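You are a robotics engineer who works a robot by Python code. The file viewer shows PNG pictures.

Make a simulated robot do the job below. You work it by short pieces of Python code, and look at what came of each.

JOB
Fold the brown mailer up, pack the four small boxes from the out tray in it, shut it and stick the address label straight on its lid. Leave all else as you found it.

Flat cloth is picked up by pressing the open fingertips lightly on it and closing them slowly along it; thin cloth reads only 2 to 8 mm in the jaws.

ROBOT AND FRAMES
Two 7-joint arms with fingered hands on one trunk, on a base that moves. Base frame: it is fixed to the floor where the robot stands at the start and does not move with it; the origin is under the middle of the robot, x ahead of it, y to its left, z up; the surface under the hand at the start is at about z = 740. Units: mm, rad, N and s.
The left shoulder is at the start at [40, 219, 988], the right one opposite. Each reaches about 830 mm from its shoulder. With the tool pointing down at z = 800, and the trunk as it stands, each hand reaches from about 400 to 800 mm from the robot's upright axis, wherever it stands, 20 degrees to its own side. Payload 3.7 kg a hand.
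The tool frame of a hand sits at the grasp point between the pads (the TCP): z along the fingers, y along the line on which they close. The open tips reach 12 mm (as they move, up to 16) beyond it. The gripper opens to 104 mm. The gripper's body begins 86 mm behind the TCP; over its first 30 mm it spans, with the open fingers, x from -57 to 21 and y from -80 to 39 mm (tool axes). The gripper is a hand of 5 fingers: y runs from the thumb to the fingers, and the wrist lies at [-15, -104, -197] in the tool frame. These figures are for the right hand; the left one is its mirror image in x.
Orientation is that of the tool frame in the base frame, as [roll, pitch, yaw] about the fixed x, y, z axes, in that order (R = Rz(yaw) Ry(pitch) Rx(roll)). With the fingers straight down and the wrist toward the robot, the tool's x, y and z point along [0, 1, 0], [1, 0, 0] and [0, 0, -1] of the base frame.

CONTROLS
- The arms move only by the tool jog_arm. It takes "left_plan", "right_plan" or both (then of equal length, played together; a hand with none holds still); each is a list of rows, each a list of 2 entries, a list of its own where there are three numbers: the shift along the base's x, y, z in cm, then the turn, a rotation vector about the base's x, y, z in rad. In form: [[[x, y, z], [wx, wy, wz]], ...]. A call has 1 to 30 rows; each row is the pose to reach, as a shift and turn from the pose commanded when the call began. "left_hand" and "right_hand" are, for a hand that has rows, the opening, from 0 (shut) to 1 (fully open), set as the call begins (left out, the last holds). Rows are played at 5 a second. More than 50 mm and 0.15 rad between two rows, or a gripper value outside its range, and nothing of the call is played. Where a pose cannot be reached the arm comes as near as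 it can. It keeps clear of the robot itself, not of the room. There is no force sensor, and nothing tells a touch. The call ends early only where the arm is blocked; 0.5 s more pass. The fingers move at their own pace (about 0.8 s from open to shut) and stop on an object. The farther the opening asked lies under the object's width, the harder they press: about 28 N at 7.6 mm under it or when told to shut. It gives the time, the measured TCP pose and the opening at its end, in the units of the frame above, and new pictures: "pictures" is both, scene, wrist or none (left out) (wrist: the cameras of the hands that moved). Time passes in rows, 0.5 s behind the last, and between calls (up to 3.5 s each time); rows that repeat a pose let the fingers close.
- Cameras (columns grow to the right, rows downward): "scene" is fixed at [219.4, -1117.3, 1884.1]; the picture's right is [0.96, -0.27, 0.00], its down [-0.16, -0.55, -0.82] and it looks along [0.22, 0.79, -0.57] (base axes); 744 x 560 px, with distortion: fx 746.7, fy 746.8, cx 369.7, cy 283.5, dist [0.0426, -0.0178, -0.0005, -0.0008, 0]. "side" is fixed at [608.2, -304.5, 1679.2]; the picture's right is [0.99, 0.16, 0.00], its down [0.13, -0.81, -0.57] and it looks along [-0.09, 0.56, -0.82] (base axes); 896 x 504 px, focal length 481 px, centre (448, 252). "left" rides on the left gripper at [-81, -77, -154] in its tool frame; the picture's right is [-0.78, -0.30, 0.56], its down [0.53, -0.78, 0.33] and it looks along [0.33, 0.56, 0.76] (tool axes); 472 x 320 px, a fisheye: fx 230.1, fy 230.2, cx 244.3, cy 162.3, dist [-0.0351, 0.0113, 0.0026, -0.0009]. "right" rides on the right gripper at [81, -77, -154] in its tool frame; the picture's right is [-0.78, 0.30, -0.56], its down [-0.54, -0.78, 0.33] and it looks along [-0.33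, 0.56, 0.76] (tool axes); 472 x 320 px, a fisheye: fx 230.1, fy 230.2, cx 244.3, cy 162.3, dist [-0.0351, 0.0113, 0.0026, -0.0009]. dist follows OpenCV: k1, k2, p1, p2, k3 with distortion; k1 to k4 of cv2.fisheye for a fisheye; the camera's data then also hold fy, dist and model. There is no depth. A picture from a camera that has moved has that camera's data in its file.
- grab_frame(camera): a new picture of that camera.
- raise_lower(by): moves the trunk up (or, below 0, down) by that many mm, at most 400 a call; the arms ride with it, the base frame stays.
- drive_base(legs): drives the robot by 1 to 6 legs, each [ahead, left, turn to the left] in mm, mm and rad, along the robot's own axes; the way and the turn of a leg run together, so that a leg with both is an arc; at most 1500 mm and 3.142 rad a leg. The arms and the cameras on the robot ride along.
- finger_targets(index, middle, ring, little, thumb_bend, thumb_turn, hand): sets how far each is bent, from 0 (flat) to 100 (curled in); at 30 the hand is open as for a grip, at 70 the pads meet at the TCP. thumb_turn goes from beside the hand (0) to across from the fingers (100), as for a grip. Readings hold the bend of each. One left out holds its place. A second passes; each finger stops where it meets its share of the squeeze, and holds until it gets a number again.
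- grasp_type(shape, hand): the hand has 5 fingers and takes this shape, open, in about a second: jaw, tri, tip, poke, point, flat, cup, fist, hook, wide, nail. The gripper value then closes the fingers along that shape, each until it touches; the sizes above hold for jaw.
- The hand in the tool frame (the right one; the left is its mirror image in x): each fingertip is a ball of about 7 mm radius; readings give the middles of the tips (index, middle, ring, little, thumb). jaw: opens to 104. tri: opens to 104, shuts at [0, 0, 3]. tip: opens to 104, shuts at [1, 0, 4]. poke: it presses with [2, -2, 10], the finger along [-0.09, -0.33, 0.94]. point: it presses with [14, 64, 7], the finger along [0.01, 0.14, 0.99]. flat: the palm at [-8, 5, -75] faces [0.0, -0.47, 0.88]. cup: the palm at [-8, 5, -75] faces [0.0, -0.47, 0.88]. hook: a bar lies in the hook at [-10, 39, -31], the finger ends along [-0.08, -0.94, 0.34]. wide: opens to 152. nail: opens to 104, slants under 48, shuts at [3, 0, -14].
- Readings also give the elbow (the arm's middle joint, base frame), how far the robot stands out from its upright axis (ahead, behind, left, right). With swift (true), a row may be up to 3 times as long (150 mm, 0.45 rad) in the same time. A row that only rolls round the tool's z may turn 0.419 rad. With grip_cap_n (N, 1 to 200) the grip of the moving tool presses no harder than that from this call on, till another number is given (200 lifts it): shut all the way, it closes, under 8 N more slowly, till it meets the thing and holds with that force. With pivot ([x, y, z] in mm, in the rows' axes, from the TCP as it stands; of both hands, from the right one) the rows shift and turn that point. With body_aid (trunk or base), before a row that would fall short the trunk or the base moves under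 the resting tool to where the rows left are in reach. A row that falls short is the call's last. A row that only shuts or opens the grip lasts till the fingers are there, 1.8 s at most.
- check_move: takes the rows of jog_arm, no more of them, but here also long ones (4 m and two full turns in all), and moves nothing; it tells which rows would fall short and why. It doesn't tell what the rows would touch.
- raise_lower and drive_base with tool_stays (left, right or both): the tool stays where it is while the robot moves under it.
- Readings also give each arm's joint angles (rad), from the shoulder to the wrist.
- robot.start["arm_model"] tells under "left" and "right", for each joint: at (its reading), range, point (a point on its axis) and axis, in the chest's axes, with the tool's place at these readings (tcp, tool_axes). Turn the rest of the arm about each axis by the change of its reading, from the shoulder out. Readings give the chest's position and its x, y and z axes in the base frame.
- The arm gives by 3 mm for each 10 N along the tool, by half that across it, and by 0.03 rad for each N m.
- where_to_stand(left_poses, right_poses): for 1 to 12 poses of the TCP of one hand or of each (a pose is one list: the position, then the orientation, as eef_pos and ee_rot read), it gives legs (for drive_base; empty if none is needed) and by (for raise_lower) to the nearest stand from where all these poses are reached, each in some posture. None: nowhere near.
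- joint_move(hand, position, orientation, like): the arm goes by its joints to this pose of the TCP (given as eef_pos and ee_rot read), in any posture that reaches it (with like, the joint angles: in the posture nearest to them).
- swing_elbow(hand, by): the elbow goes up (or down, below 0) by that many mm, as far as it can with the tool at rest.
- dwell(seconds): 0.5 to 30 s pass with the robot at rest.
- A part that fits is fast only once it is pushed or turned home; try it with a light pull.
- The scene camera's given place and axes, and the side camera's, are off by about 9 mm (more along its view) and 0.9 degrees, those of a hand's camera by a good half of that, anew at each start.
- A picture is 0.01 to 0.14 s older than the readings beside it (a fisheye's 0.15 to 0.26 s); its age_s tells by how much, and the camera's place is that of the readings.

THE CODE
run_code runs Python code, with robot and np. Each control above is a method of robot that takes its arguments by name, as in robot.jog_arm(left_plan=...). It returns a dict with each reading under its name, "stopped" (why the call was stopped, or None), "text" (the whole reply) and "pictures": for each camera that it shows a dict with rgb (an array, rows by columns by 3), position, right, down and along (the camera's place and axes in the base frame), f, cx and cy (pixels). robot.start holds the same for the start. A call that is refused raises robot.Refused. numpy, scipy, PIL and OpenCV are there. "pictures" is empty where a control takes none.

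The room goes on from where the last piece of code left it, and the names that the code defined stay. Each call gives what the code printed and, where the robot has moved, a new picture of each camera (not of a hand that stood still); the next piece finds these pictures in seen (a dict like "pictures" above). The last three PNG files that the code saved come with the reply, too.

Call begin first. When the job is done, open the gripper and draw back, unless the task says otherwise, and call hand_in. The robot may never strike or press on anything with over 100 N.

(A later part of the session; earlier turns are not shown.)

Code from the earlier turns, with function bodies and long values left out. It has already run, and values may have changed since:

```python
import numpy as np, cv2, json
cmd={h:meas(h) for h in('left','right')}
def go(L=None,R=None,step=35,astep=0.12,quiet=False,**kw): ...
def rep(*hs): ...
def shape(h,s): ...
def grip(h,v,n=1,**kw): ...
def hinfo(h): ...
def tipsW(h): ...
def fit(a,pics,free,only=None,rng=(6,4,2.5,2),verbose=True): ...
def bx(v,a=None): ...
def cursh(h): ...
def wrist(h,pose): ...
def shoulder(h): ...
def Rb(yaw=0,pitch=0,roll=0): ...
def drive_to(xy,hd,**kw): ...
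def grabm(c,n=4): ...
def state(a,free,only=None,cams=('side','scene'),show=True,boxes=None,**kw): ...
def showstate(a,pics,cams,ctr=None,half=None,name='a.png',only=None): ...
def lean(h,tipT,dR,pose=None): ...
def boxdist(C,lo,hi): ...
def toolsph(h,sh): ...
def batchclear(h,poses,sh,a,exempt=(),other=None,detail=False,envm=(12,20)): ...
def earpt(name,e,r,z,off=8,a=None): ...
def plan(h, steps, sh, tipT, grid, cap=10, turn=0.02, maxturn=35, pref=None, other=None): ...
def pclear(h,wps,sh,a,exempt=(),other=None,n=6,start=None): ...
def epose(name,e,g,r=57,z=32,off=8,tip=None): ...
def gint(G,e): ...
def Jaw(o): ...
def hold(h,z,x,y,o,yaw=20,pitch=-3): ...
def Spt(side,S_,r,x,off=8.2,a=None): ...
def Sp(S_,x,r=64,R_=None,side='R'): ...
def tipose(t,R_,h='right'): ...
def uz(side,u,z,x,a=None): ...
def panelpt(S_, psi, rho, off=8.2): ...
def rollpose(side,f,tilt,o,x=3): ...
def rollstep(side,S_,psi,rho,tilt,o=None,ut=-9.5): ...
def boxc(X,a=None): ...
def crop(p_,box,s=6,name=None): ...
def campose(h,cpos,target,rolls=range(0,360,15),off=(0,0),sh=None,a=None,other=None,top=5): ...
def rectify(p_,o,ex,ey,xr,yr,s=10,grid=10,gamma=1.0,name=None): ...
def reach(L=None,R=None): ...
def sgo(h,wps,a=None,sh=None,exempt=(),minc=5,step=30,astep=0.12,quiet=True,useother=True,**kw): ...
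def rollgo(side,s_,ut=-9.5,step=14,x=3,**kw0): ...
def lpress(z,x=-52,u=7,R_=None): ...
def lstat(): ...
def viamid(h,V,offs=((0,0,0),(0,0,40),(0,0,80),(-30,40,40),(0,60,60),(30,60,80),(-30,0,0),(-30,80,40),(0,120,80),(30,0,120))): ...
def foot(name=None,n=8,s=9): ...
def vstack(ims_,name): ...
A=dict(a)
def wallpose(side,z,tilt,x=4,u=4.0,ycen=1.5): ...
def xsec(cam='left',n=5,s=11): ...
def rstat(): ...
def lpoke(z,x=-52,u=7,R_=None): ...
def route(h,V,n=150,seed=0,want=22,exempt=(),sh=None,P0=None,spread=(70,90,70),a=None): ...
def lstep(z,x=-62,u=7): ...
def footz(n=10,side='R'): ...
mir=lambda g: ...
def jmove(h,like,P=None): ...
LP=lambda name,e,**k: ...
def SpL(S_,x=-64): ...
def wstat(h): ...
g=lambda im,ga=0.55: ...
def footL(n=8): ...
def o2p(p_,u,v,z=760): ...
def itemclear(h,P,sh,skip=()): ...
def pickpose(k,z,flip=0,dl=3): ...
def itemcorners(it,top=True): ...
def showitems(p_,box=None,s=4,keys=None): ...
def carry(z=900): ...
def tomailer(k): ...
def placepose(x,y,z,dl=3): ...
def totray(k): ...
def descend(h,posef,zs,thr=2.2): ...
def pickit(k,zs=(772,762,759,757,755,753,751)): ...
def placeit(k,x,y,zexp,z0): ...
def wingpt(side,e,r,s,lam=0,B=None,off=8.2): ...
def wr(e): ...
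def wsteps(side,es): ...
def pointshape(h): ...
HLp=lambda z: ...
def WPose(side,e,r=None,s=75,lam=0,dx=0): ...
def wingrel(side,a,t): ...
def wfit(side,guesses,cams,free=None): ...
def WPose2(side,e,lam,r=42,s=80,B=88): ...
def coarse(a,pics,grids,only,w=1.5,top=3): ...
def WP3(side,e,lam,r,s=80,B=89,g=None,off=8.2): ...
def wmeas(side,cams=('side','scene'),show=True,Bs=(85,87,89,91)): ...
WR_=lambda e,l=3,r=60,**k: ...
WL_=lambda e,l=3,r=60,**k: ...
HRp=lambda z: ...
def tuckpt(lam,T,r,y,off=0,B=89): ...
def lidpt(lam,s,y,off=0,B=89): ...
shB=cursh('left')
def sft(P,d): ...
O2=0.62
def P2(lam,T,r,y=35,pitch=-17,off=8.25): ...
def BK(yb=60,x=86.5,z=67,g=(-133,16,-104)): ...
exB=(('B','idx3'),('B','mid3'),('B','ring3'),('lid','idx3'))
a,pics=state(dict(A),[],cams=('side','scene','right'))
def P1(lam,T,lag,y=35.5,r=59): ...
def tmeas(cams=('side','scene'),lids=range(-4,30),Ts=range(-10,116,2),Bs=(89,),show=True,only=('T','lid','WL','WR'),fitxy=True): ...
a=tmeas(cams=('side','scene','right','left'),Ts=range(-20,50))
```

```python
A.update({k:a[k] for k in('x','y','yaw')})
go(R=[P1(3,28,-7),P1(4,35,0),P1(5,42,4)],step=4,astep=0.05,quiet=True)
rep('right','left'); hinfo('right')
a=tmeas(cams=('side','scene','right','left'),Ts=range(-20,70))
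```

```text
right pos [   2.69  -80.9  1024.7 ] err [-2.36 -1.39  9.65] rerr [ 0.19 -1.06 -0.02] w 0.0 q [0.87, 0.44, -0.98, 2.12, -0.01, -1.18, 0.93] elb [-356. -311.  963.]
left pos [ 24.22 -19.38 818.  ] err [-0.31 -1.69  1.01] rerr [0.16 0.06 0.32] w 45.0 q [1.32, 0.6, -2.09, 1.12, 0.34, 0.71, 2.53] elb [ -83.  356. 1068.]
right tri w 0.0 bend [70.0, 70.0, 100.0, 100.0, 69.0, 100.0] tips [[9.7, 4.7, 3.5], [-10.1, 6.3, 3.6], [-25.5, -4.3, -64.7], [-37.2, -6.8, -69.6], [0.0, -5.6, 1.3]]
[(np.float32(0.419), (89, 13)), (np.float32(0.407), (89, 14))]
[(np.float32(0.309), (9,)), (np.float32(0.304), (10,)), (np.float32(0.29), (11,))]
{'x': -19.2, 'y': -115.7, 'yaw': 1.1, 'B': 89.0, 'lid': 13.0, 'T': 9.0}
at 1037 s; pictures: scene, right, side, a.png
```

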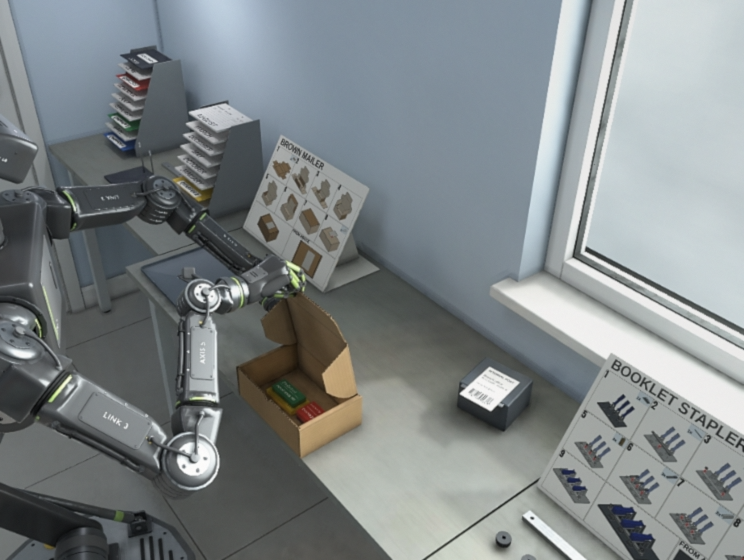

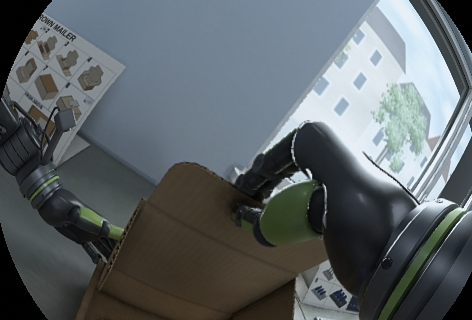

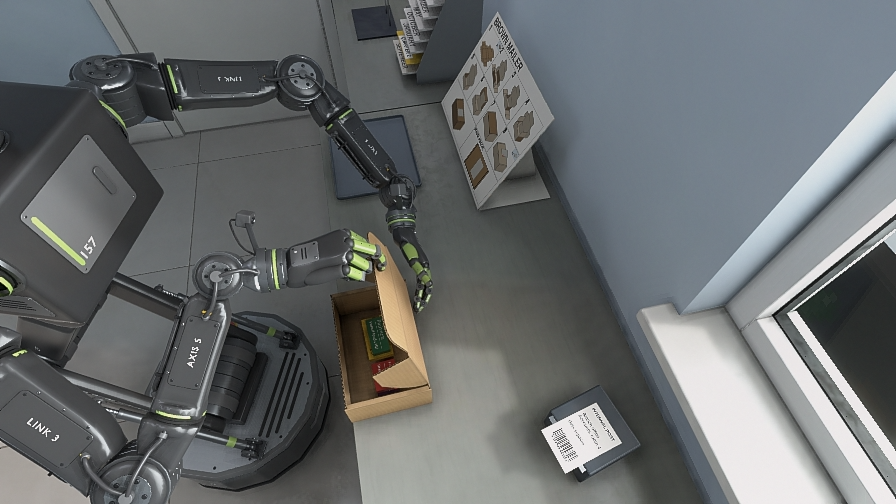

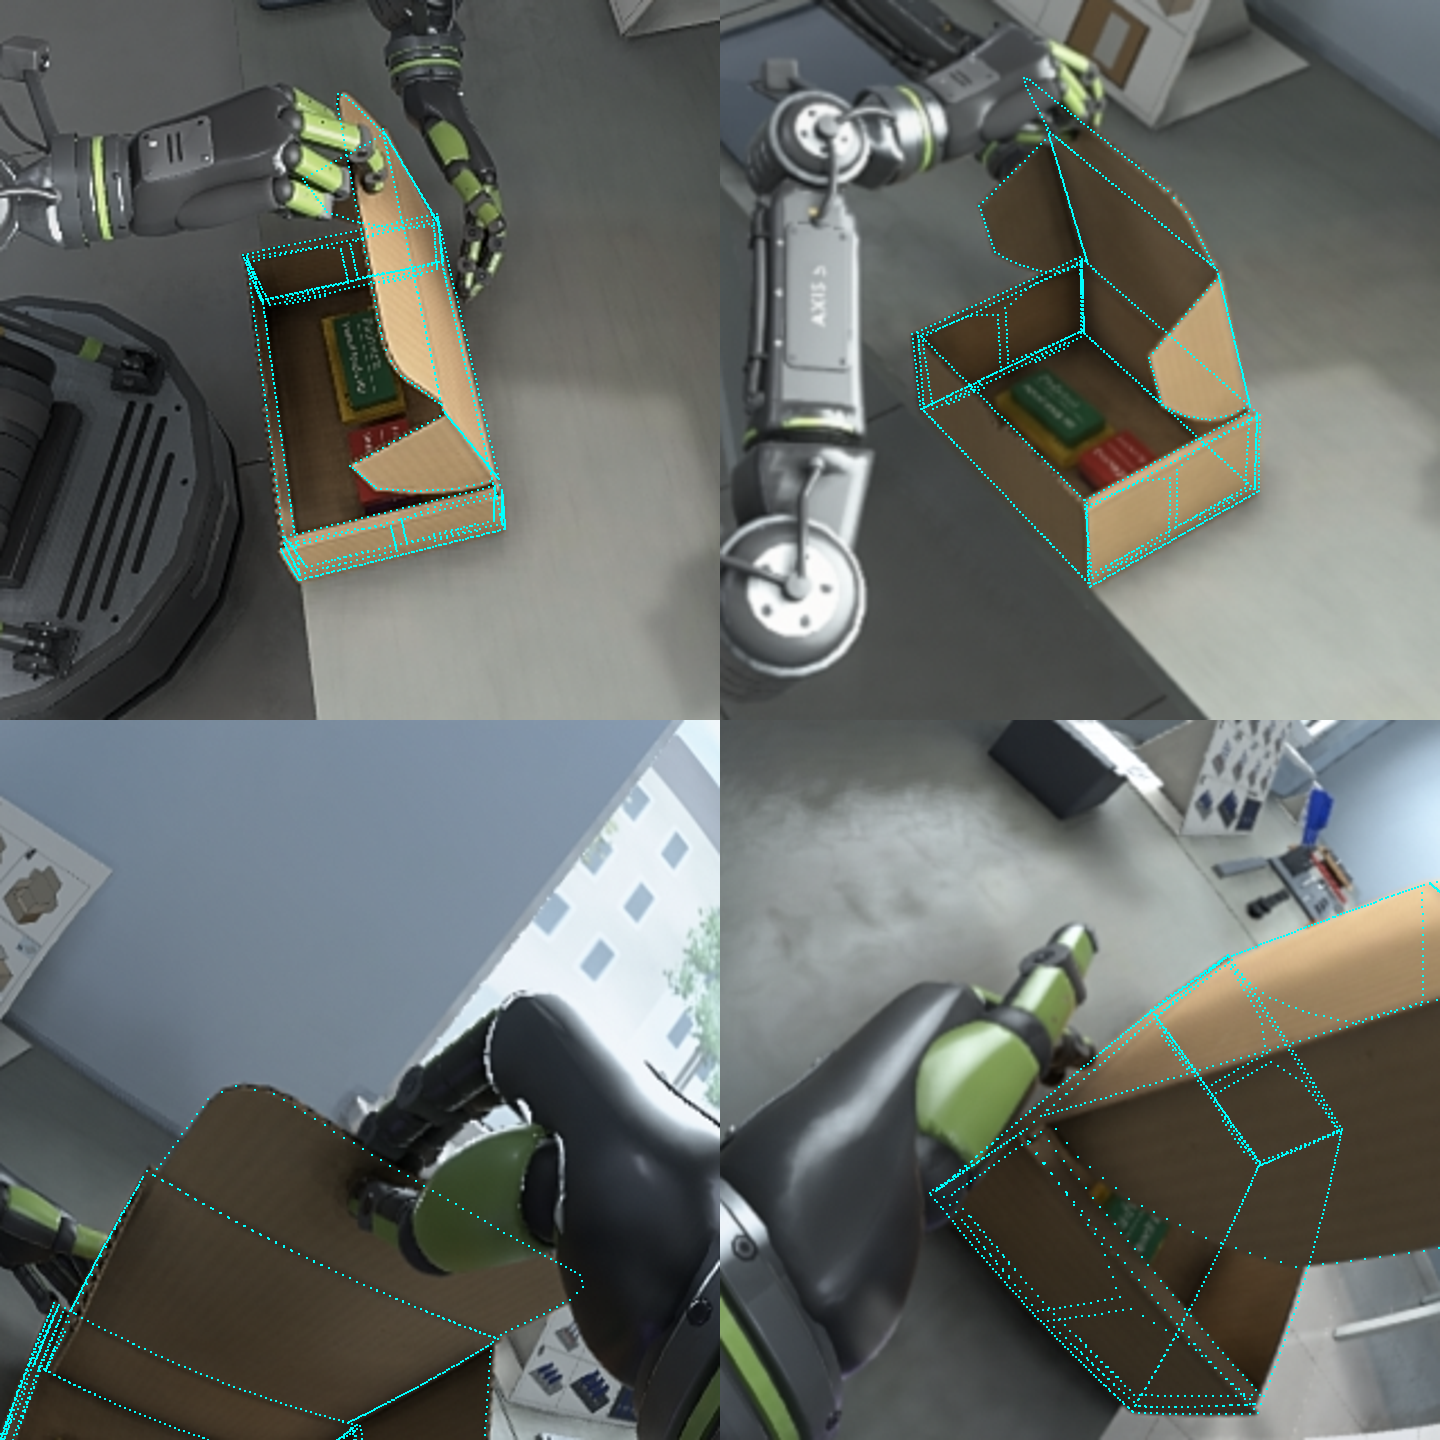

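```python
go(R=[P1(10,43,0)],step=3,astep=0.03,quiet=True)
rep('right','left'); hinfo('right')
a=tmeas(cams=('side','scene','right','left'),Ts=range(-20,70))
```

```text
right pos [ -16.14  -81.56 1017.2 ] err [-3.44 -1.72  8.32] rerr [ 0.25 -0.8   0.15] w 0.2 q [0.73, 0.49, -1.0, 2.19, -0.3, -1.04, 1.04] elb [-397. -316.  937.]
left pos [ 24.02 -19.62 818.1 ] err [-0.51 -1.93  1.11] rerr [0.16 0.06 0.32] w 45.0 q [1.32, 0.6, -2.09, 1.12, 0.34, 0.71, 2.53] elb [ -83.  353. 1067.]
right tri w 0.2 bend [70.0, 70.0, 100.0, 100.0, 69.0, 100.0] tips [[9.8, 5.2, 3.8], [-10.1, 6.3, 3.6], [-25.5, -4.3, -64.7], [-37.2, -6.8, -69.6], [-0.4, -7.2, 2.0]]
[(np.float32(0.41), (89, 16)), (np.float32(0.401), (89, 17))]
[(np.float32(0.355), (17,)), (np.float32(0.352), (18,)), (np.float32(0.35), (19,))]
{'x': -19.1, 'y': -115.1, 'yaw': 1.2, 'B': 89.0, 'lid': 16.0, 'T': 17.0}
at 1039 s; pictures: scene, right, side, a.png
```

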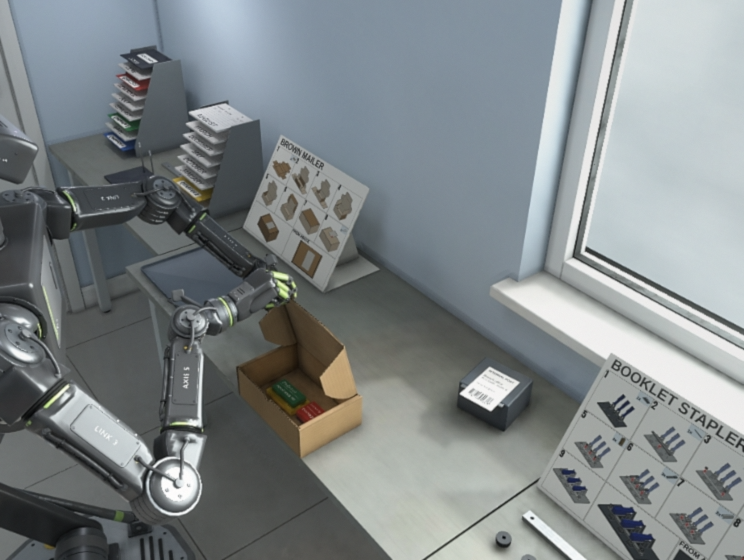

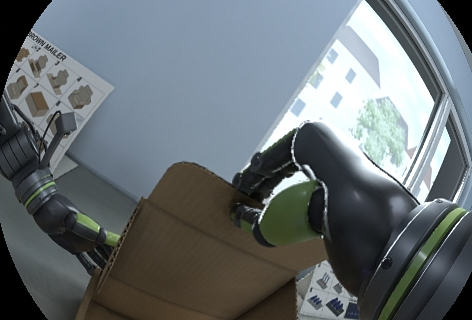

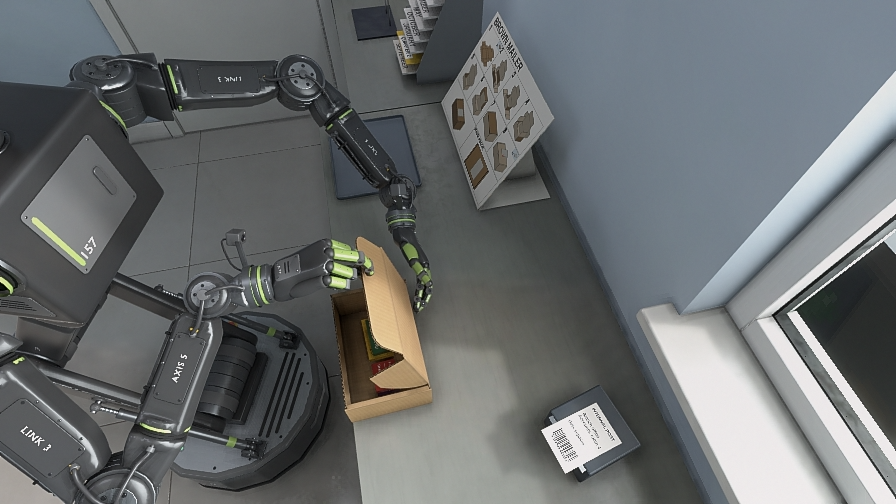

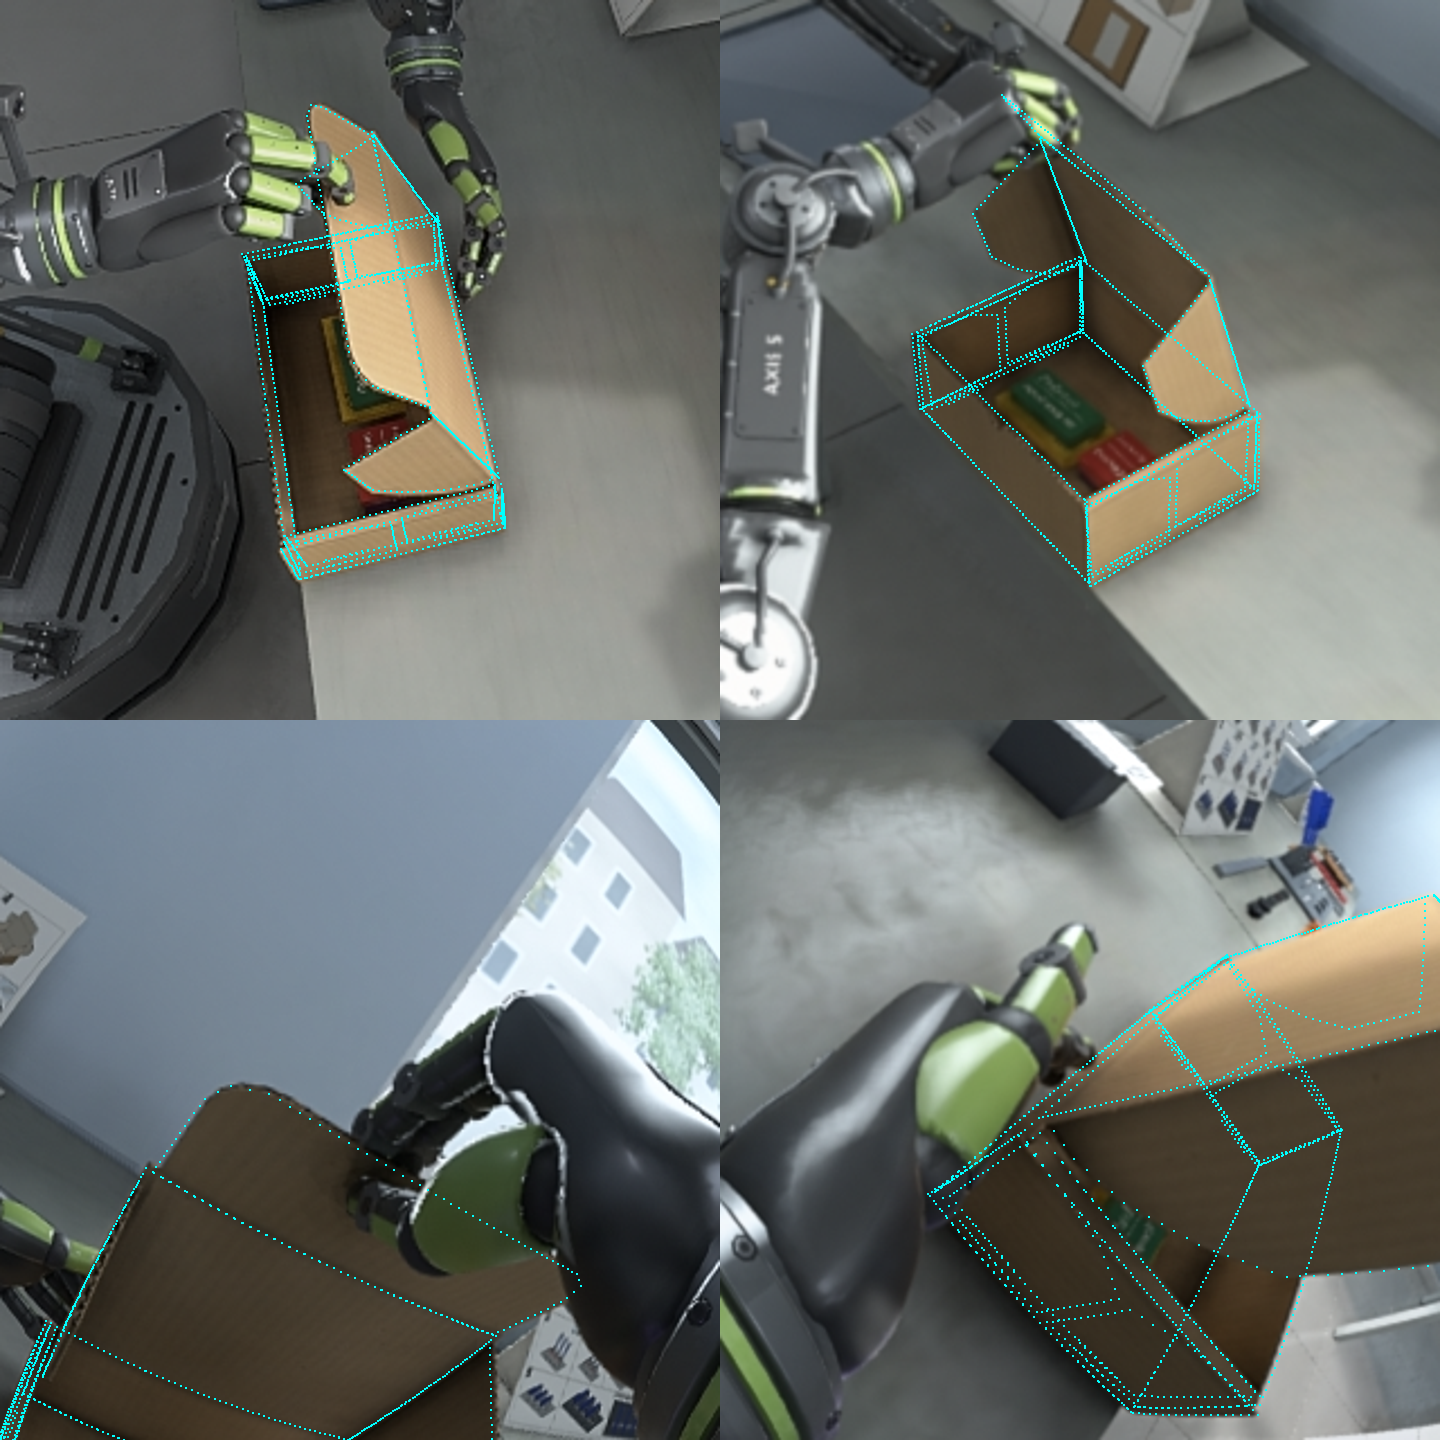

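```python
go(R=[P1(10,52,3),P1(11,63,7)],step=3,astep=0.03,quiet=True)
rep('right','left'); hinfo('right'); hinfo('left')
a=tmeas(cams=('side','scene','right','left'),Ts=range(10,90))
```

```text
right pos [-27.96 -79.57 991.7 ] err [-1.76  0.53  2.57] rerr [ 0.   -0.15  0.38] w 0.1 q [0.46, 0.48, -0.96, 2.13, -0.84, -0.76, 1.3] elb [-451. -295.  890.]
left pos [ 24.48 -19.27 817.9 ] err [-0.05 -1.58  0.91] rerr [0.16 0.06 0.32] w 45.0 q [1.32, 0.6, -2.09, 1.12, 0.34, 0.71, 2.53] elb [ -85.  354. 1069.]
right tri w 0.1 bend [71.0, 71.0, 100.0, 100.0, 69.0, 100.0] tips [[7.4, 3.7, 4.2], [-9.4, 5.2, 2.6], [-25.5, -4.3, -64.7], [-37.2, -6.8, -69.6], [-0.8, -8.5, 1.6]]
left fingers w 45.0 bend [31.0, 30.0, 30.0, 32.0, 33.0, 17.0] tips [[-5.4, 56.9, 2.9], [11.2, 59.4, 3.8], [26.6, 59.7, -0.3], [47.3, 55.2, -17.9], [-39.4, 57.2, -45.3]]
[(np.float32(0.424), (89, 12)), (np.float32(0.416), (89, 13))]
[(np.float32(0.426), (56,)), (np.float32(0.424), (57,)), (np.float32(0.414), (55,))]
{'x': -19.4, 'y': -116.4, 'yaw': 1.2, 'B': 89.0, 'lid': 12.0, 'T': 56.0}
at 1041 s; pictures: scene, right, side, a.png
```

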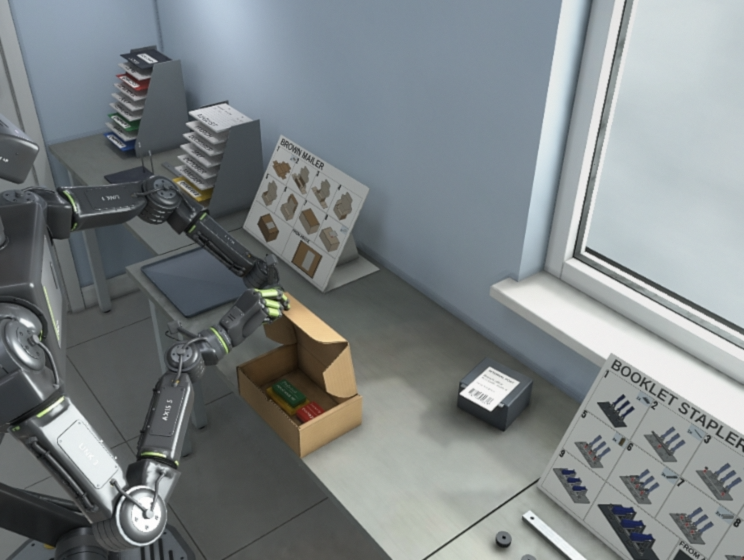

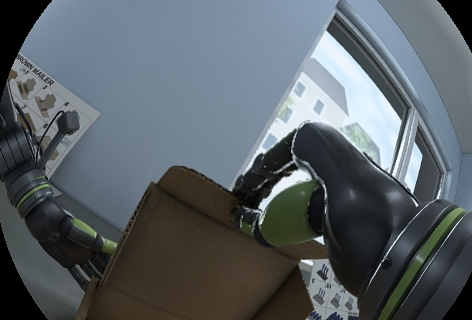

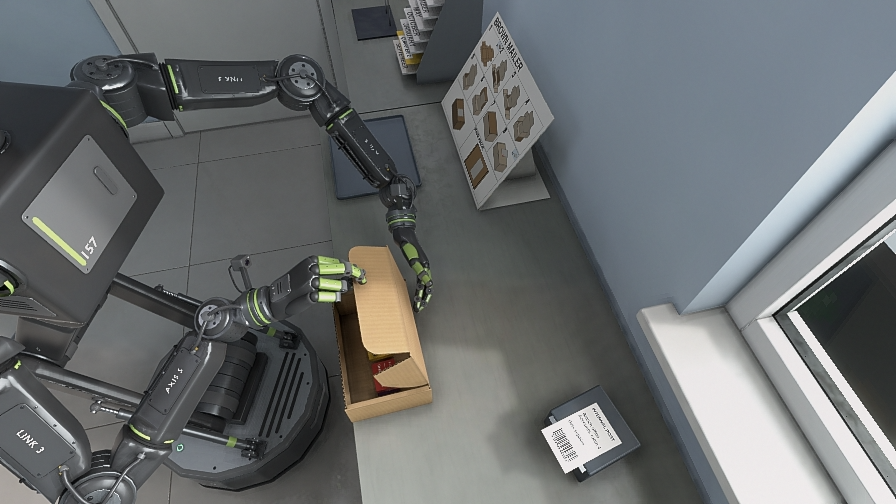

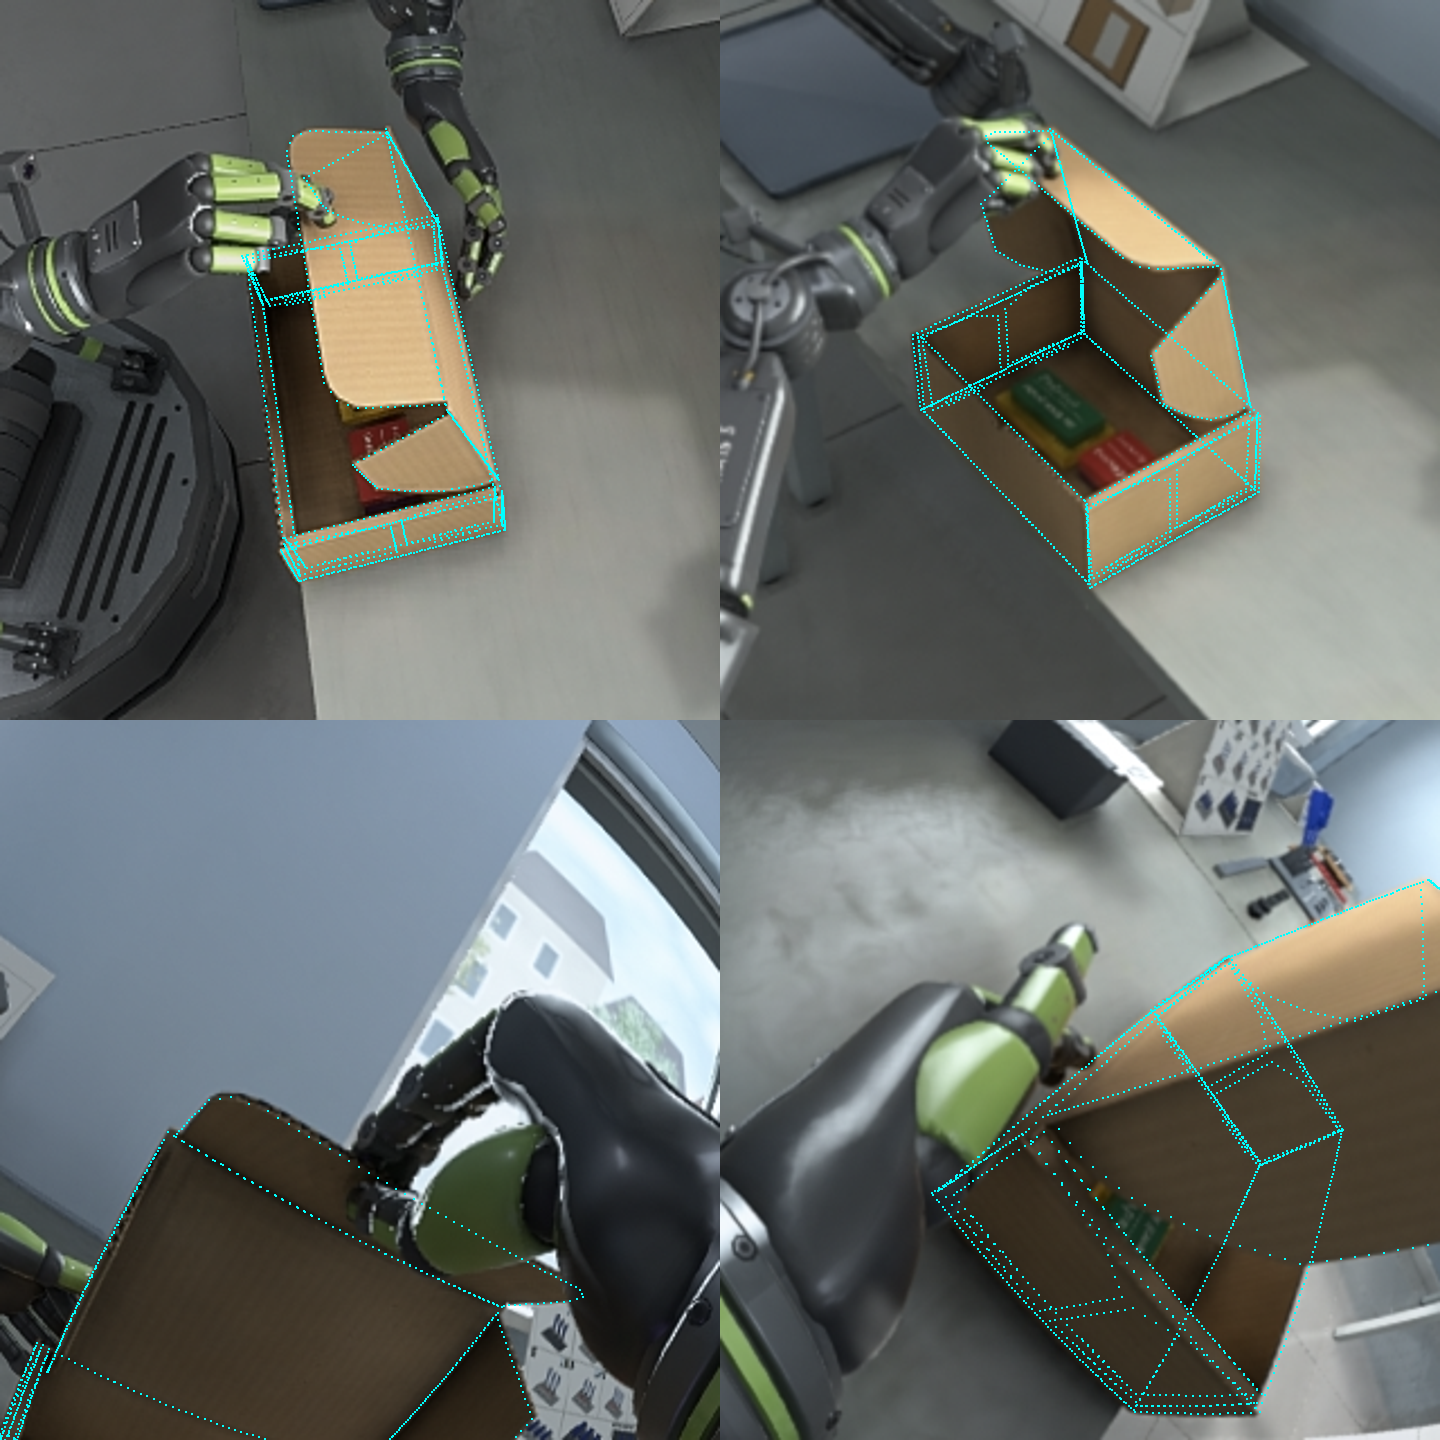

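```python
go(R=[P1(12,75,12),P1(13,87,16),P1(14,99,20)],step=4,astep=0.04,quiet=True)
rep('right','left'); hinfo('right'); hinfo('left')
a=tmeas(cams=('side','scene','right','left'),Ts=range(60,120))
```

```text
right pos [-34.8 -81.  950.8] err [-1.07 -0.76  3.65] rerr [ 0.01 -0.51  0.15] w 0.0 q [0.38, 0.42, -1.07, 1.69, -2.01, -0.95, 2.33] elb [-464. -269.  869.]
left pos [ 24.65 -19.12 817.7 ] err [ 0.12 -1.43  0.71] rerr [0.16 0.06 0.32] w 45.0 q [1.32, 0.6, -2.09, 1.12, 0.34, 0.71, 2.53] elb [ -85.  354. 1069.]
right tri w 0.0 bend [71.0, 71.0, 100.0, 100.0, 69.0, 100.0] tips [[9.1, 2.9, 4.1], [-7.5, 3.9, 3.0], [-25.5, -4.3, -64.7], [-37.2, -6.8, -69.6], [0.6, -9.4, 3.0]]
left fingers w 45.0 bend [31.0, 30.0, 30.0, 32.0, 33.0, 17.0] tips [[-5.4, 56.9, 2.9], [11.2, 59.4, 3.8], [26.6, 59.7, -0.3], [47.3, 55.2, -17.9], [-39.4, 57.2, -45.3]]
[(np.float32(0.387), (89, 14)), (np.float32(0.37), (89, 15))]
[(np.float32(0.439), (96,)), (np.float32(0.438), (97,)), (np.float32(0.427), (95,))]
{'x': -18.9, 'y': -114.4, 'yaw': 1.1, 'B': 89.0, 'lid': 14.0, 'T': 96.0}
at 1043 s; pictures: scene, right, side, a.png
```

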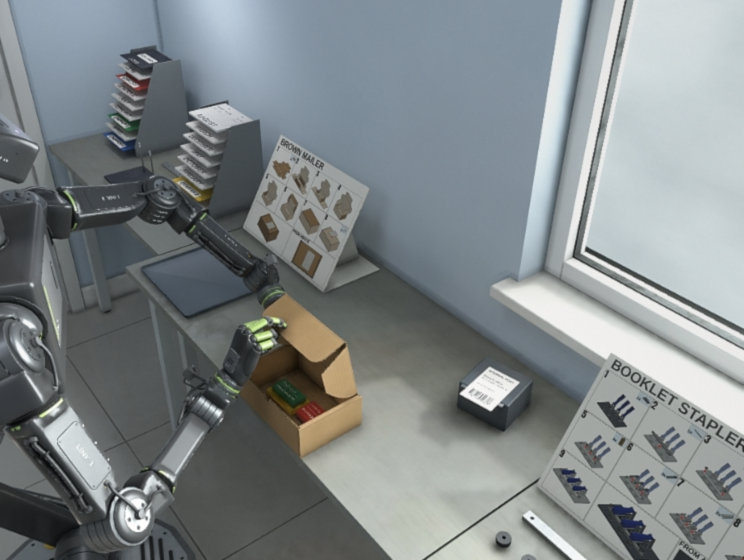

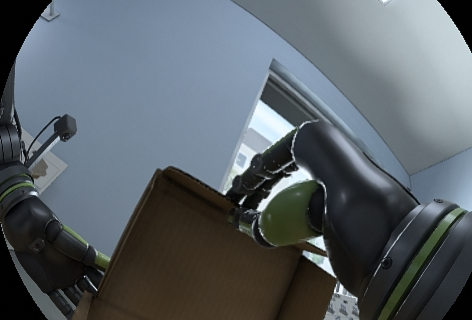

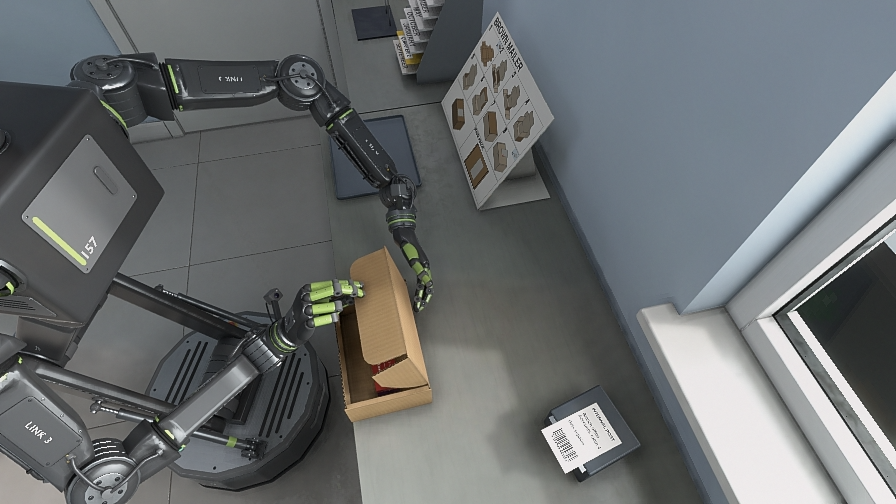

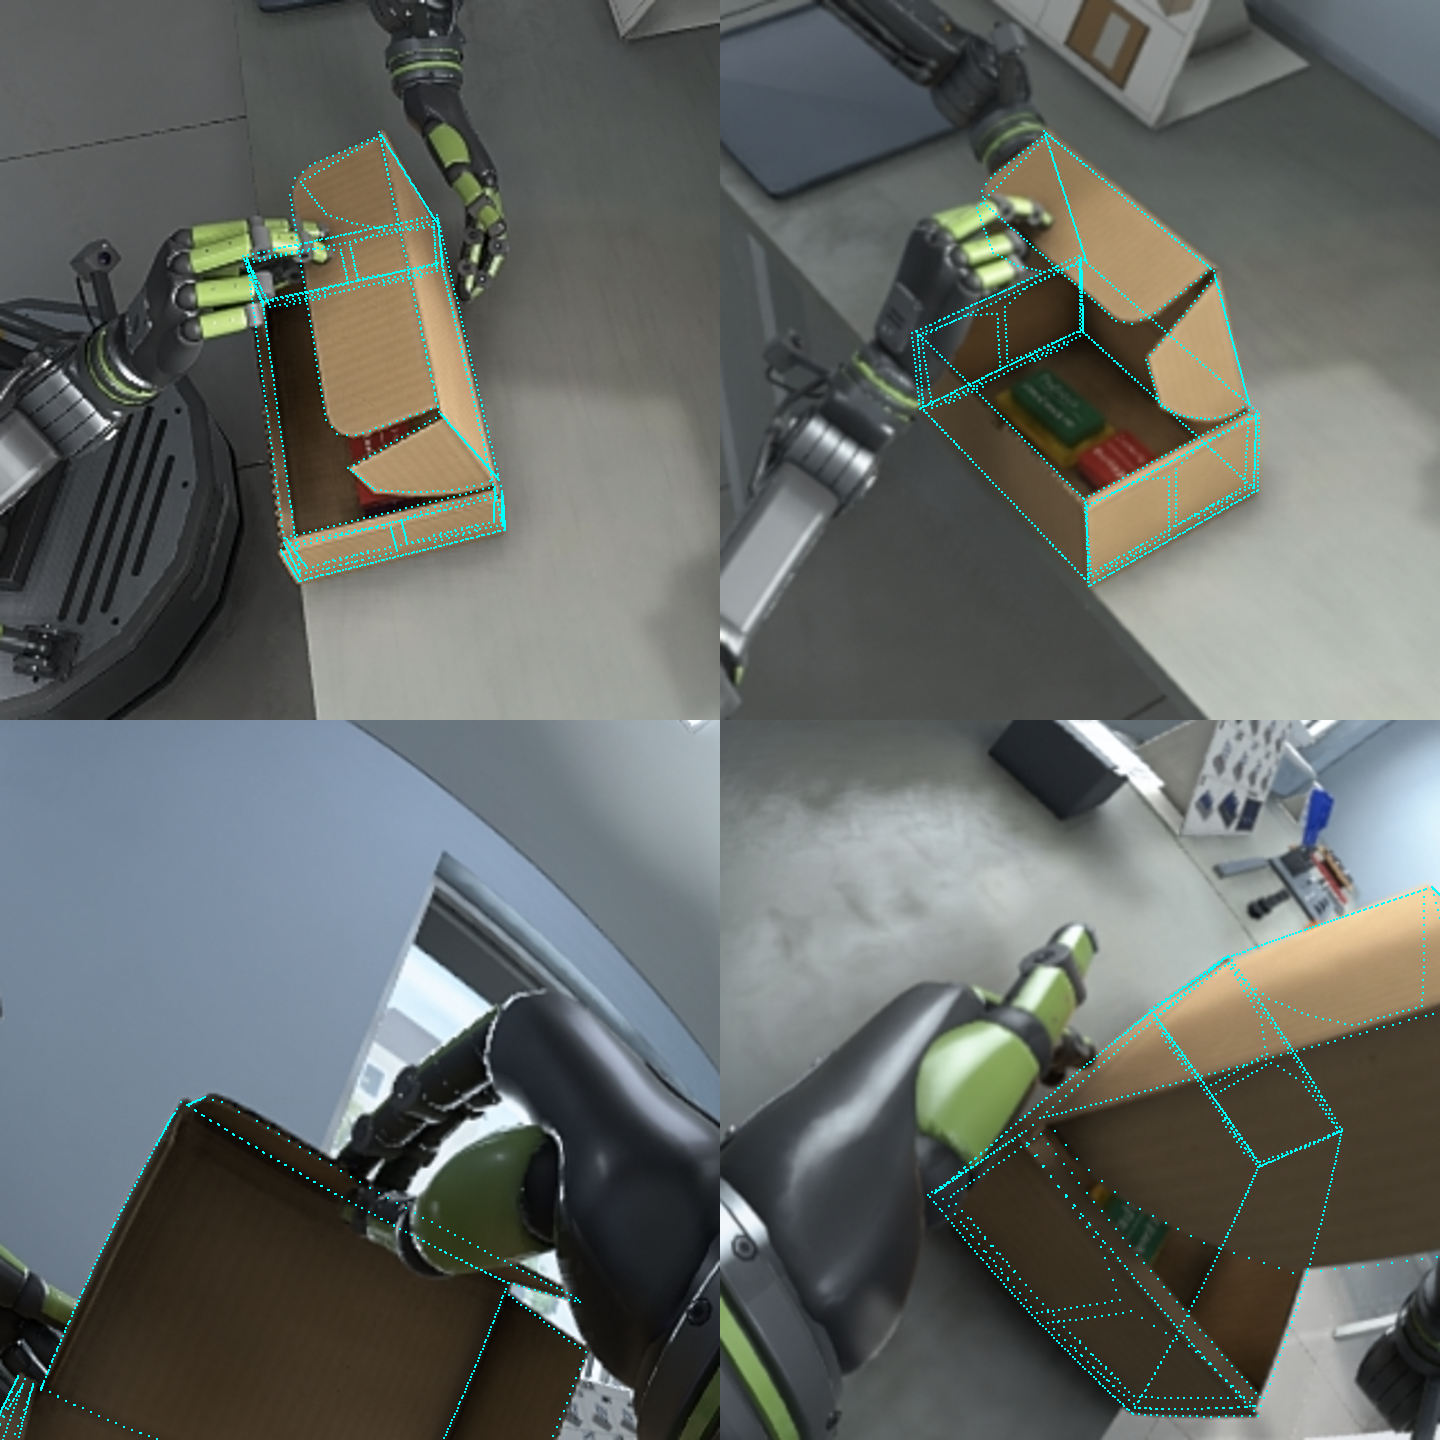

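```python
go(R=[P1(14,104.5,23)],step=3,astep=0.04,quiet=True)
a=tmeas(cams=('side','scene','left'),Ts=range(85,120),show=False)
go(R=[P1(12,90,17),P1(8,76,11),P1(4,64,5)],step=6,astep=0.05,quiet=True)
rep('right')
grip('right',0.35,4); hinfo('right')
a=tmeas(cams=('side','scene','right','left'),Ts=range(40,90))
```

```text
[(np.float32(0.326), (89, 14)), (np.float32(0.31), (89, 15))]
[(np.float32(0.358), (104,)), (np.float32(0.355), (103,)), (np.float32(0.351), (102,))]
{'x': -19.4, 'y': -115.9, 'yaw': 0.8, 'B': 89.0, 'lid': 14.0, 'T': 104.0}
right pos [ -6.33 -79.72 996.2 ] err [-0.65 -0.01 -0.89] rerr [-0.05 -0.2  -0.08] w 0.0 q [0.52, 0.44, -0.93, 2.09, -0.65, -0.79, 1.15] elb [-434. -285.  897.]
right tri w 34.9 bend [56.0, 56.0, 95.0, 96.0, 57.0, 100.0] tips [[9.1, 25.7, 3.1], [-9.1, 24.6, 3.2], [-24.6, -6.6, -55.8], [-36.0, -8.1, -62.3], [0.4, -26.7, 3.1]]
[(np.float32(0.444), (89, 4)), (np.float32(0.434), (89, 3))]
[(np.float32(0.479), (65,)), (np.float32(0.473), (64,)), (np.float32(0.433), (63,))]
{'x': -19.5, 'y': -114.3, 'yaw': 1.6, 'B': 89.0, 'lid': 4.0, 'T': 65.0}
at 1049 s; pictures: scene, right, side, a.png
```

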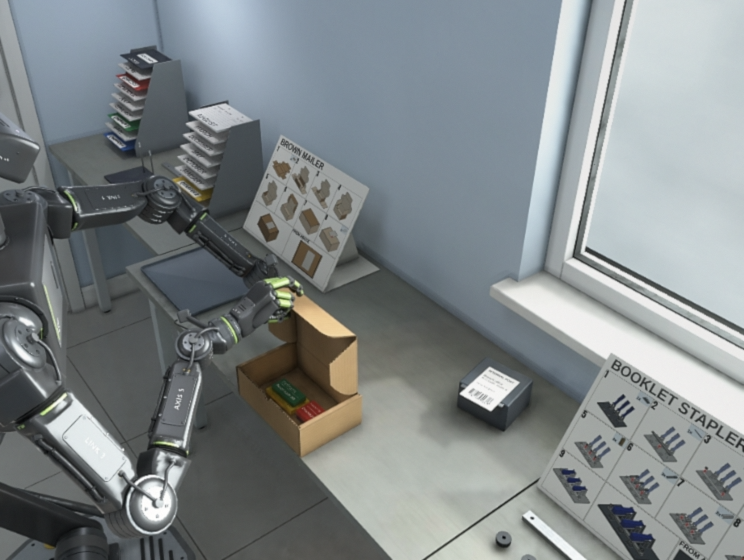

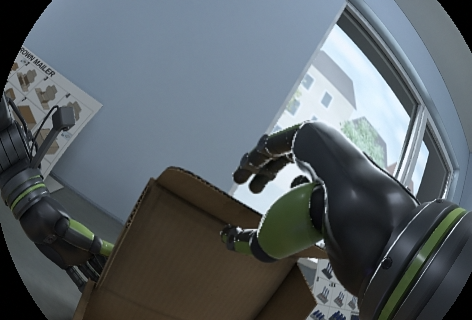

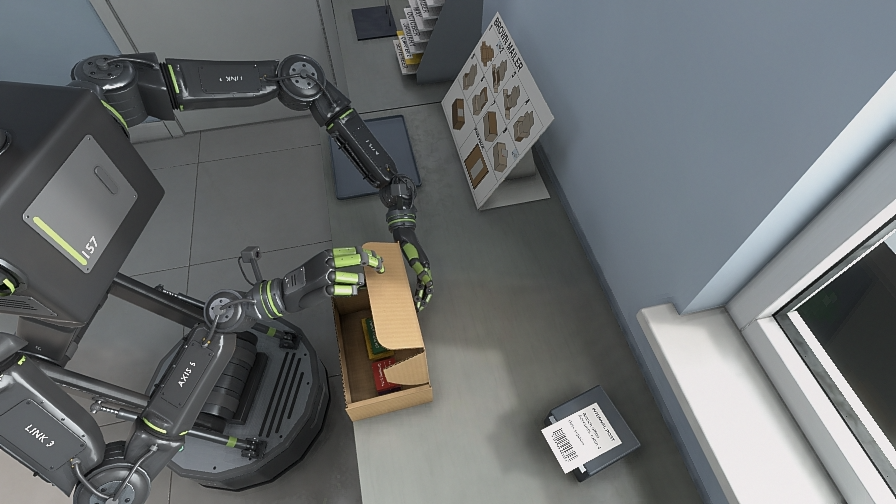

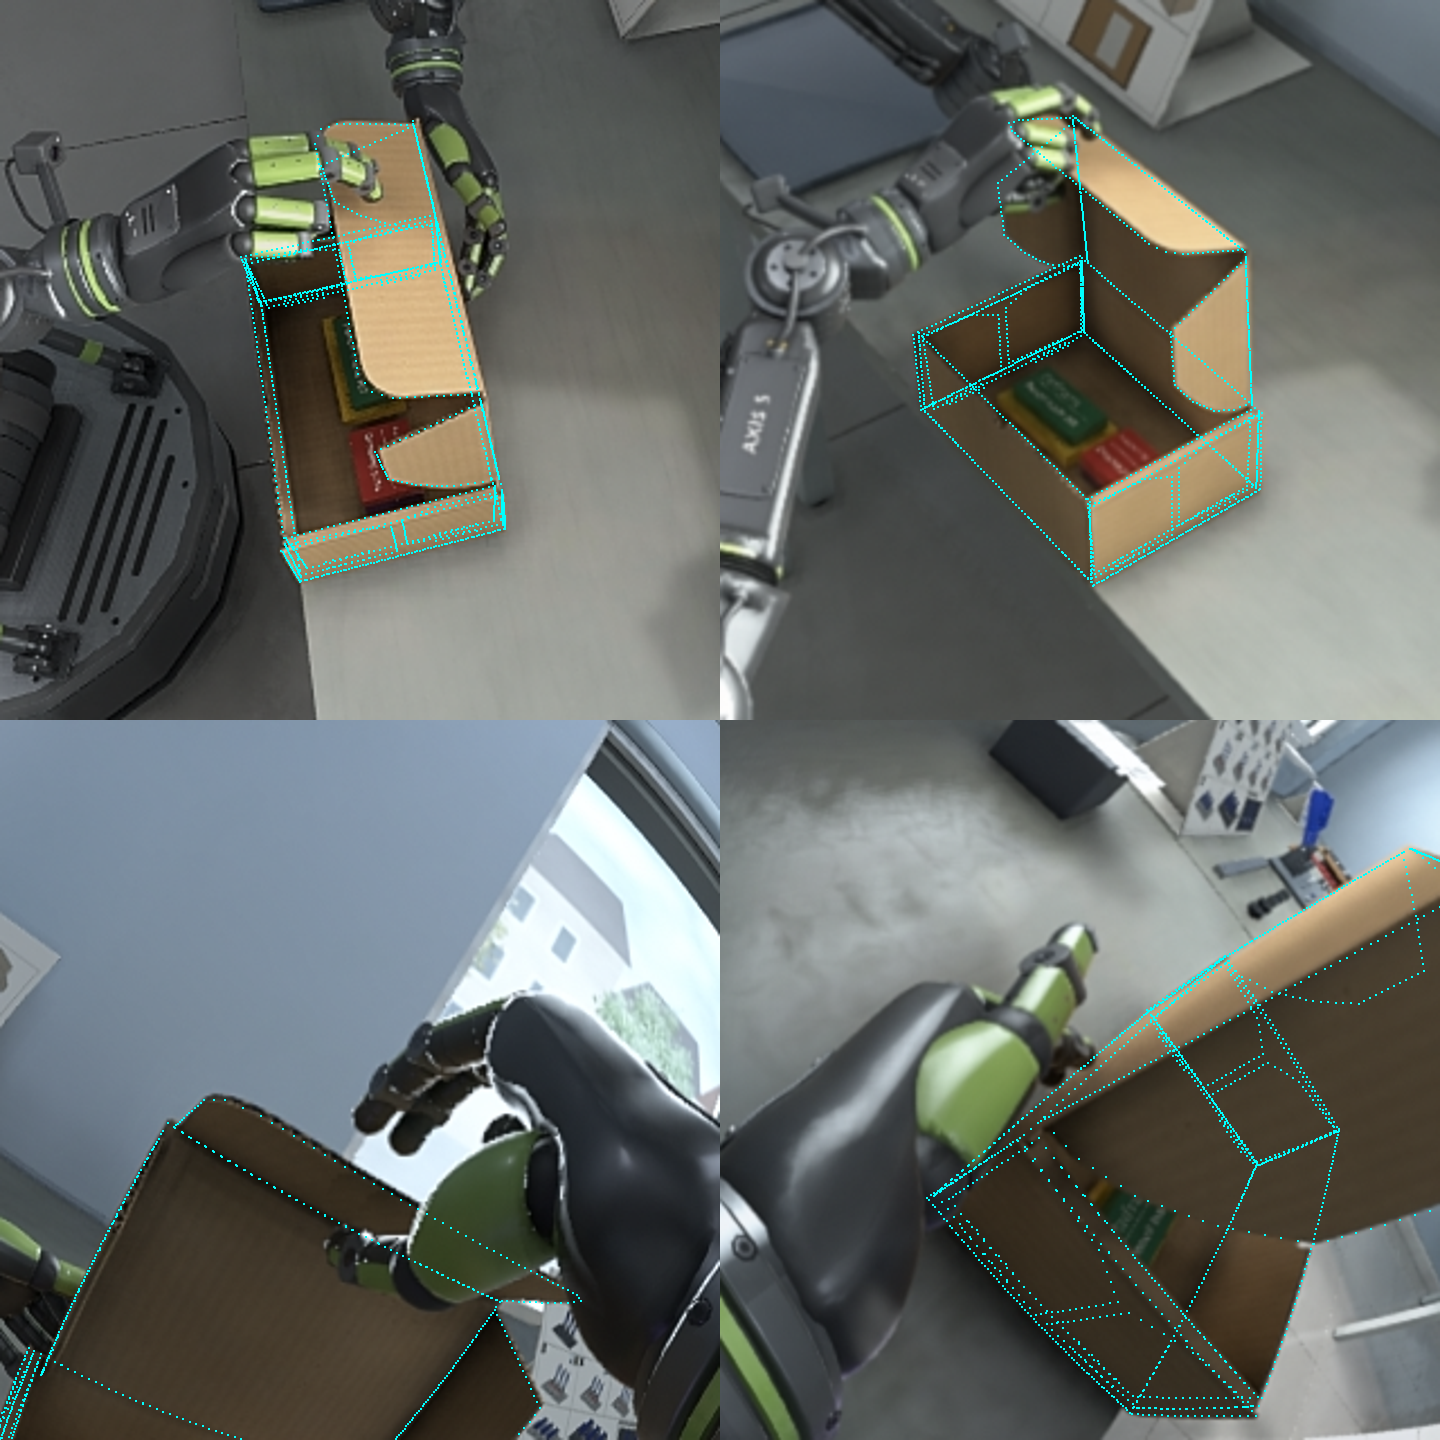

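```python
A.update(x=-19.4,y=-115.5,yaw=1.1,lid=4,T=65)
p,R_=cmd['right']
sgo('right',[(p-R_[:,2]*45,R_)],minc=5)
p,R_=cmd['right']
sgo('right',[(p+[5,0,75],Rb(0,-30,0))],minc=5)
shape('right','jaw'); grip('right',O2,4,grip_cap_n=200); hinfo('right')
shJ=cursh('right').copy()
def P2(lam,T,r,pu=0,pitch=None,y=45):
    pitch=-17-max(0,lam-57) if pitch is None else pitch
    R_=Rb(0,pitch,0); return (tuckpt(lam,T,r,y,8.25-pu)-R_@shJ[4],R_)
path2=[(4,65,55),(15,72,53),(25,85,50),(35,98,47),(45,103,45),(55,104,44),(62,104,43),(70,104,43)]
for p_ in path2:
    P=P2(*p_); a_=dict(A,lid=p_[0],T=p_[1]); b,w=batchclear('right',[P],shJ,a_,(('T','th3'),),(BK(52),shB),True)
    b3,w3=batchclear('right',[P],shJ,None,(),(BK(52),shB),True)
    b2,w2=batchclear('left',[BK(52)],shB,a_,exB,None,True)
    print(p_,P[0].round(),b.round(),w,b3.round(),w3,b2.round(),w2,round(np.linalg.norm(wrist('right',P)-shoulder('right'))))
print(reach(R=[sft(P2(*path2[0]),[0,0,25])]+[P2(*p_) for p_ in path2]))
```

```text
right moved; least clearance 13 wp0 T-th3; err 1.2
right moved; least clearance 31 wp0 T-th3; err 0.7
right jaw w 65.4 bend [45.0, 45.0, 45.0, 45.0, 45.0, 99.0] tips [[5.7, 39.3, 3.2], [-10.8, 38.6, 3.8], [-28.0, 39.7, 1.0], [-42.7, 39.9, -11.7], [0.3, -39.6, 2.7]]
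(4, 65, 55) [  39.  -70. 1012.] [17.] ['T-th2'] [148.] ['other-idx3'] [7.] ['B-idx2'] 420
(15, 72, 53) [  6. -70. 992.] [20.] ['T-th2'] [134.] ['other-idx3'] [7.] ['B-idx2'] 386
(25, 85, 50) [-16. -71. 963.] [20.] ['T-th2'] [116.] ['other-idx3'] [7.] ['B-idx2'] 365
(35, 98, 47) [-29. -71. 933.] [16.] ['T-th2'] [99.] ['other-idx3'] [7.] ['B-idx2'] 355
(45, 103, 45) [-40. -71. 909.] [12.] ['T-th2'] [91.] ['other-idx3'] [7.] ['B-idx2'] 349
(55, 104, 44) [-50. -71. 885.] [9.] ['lid-mid3'] [88.] ['other-idx3'] [7.] ['B-idx2'] 346
(62, 104, 43) [-56. -72. 871.] [8.] ['lid-mid3'] [91.] ['other-idx3'] [7.] ['B-idx2'] 337
(70, 104, 43) [-62. -72. 855.] [2.] ['F-th3'] [85.] ['table-th3'] [7.] ['B-idx2'] 335
True
at 1054 s; pictures: scene, right, side
```

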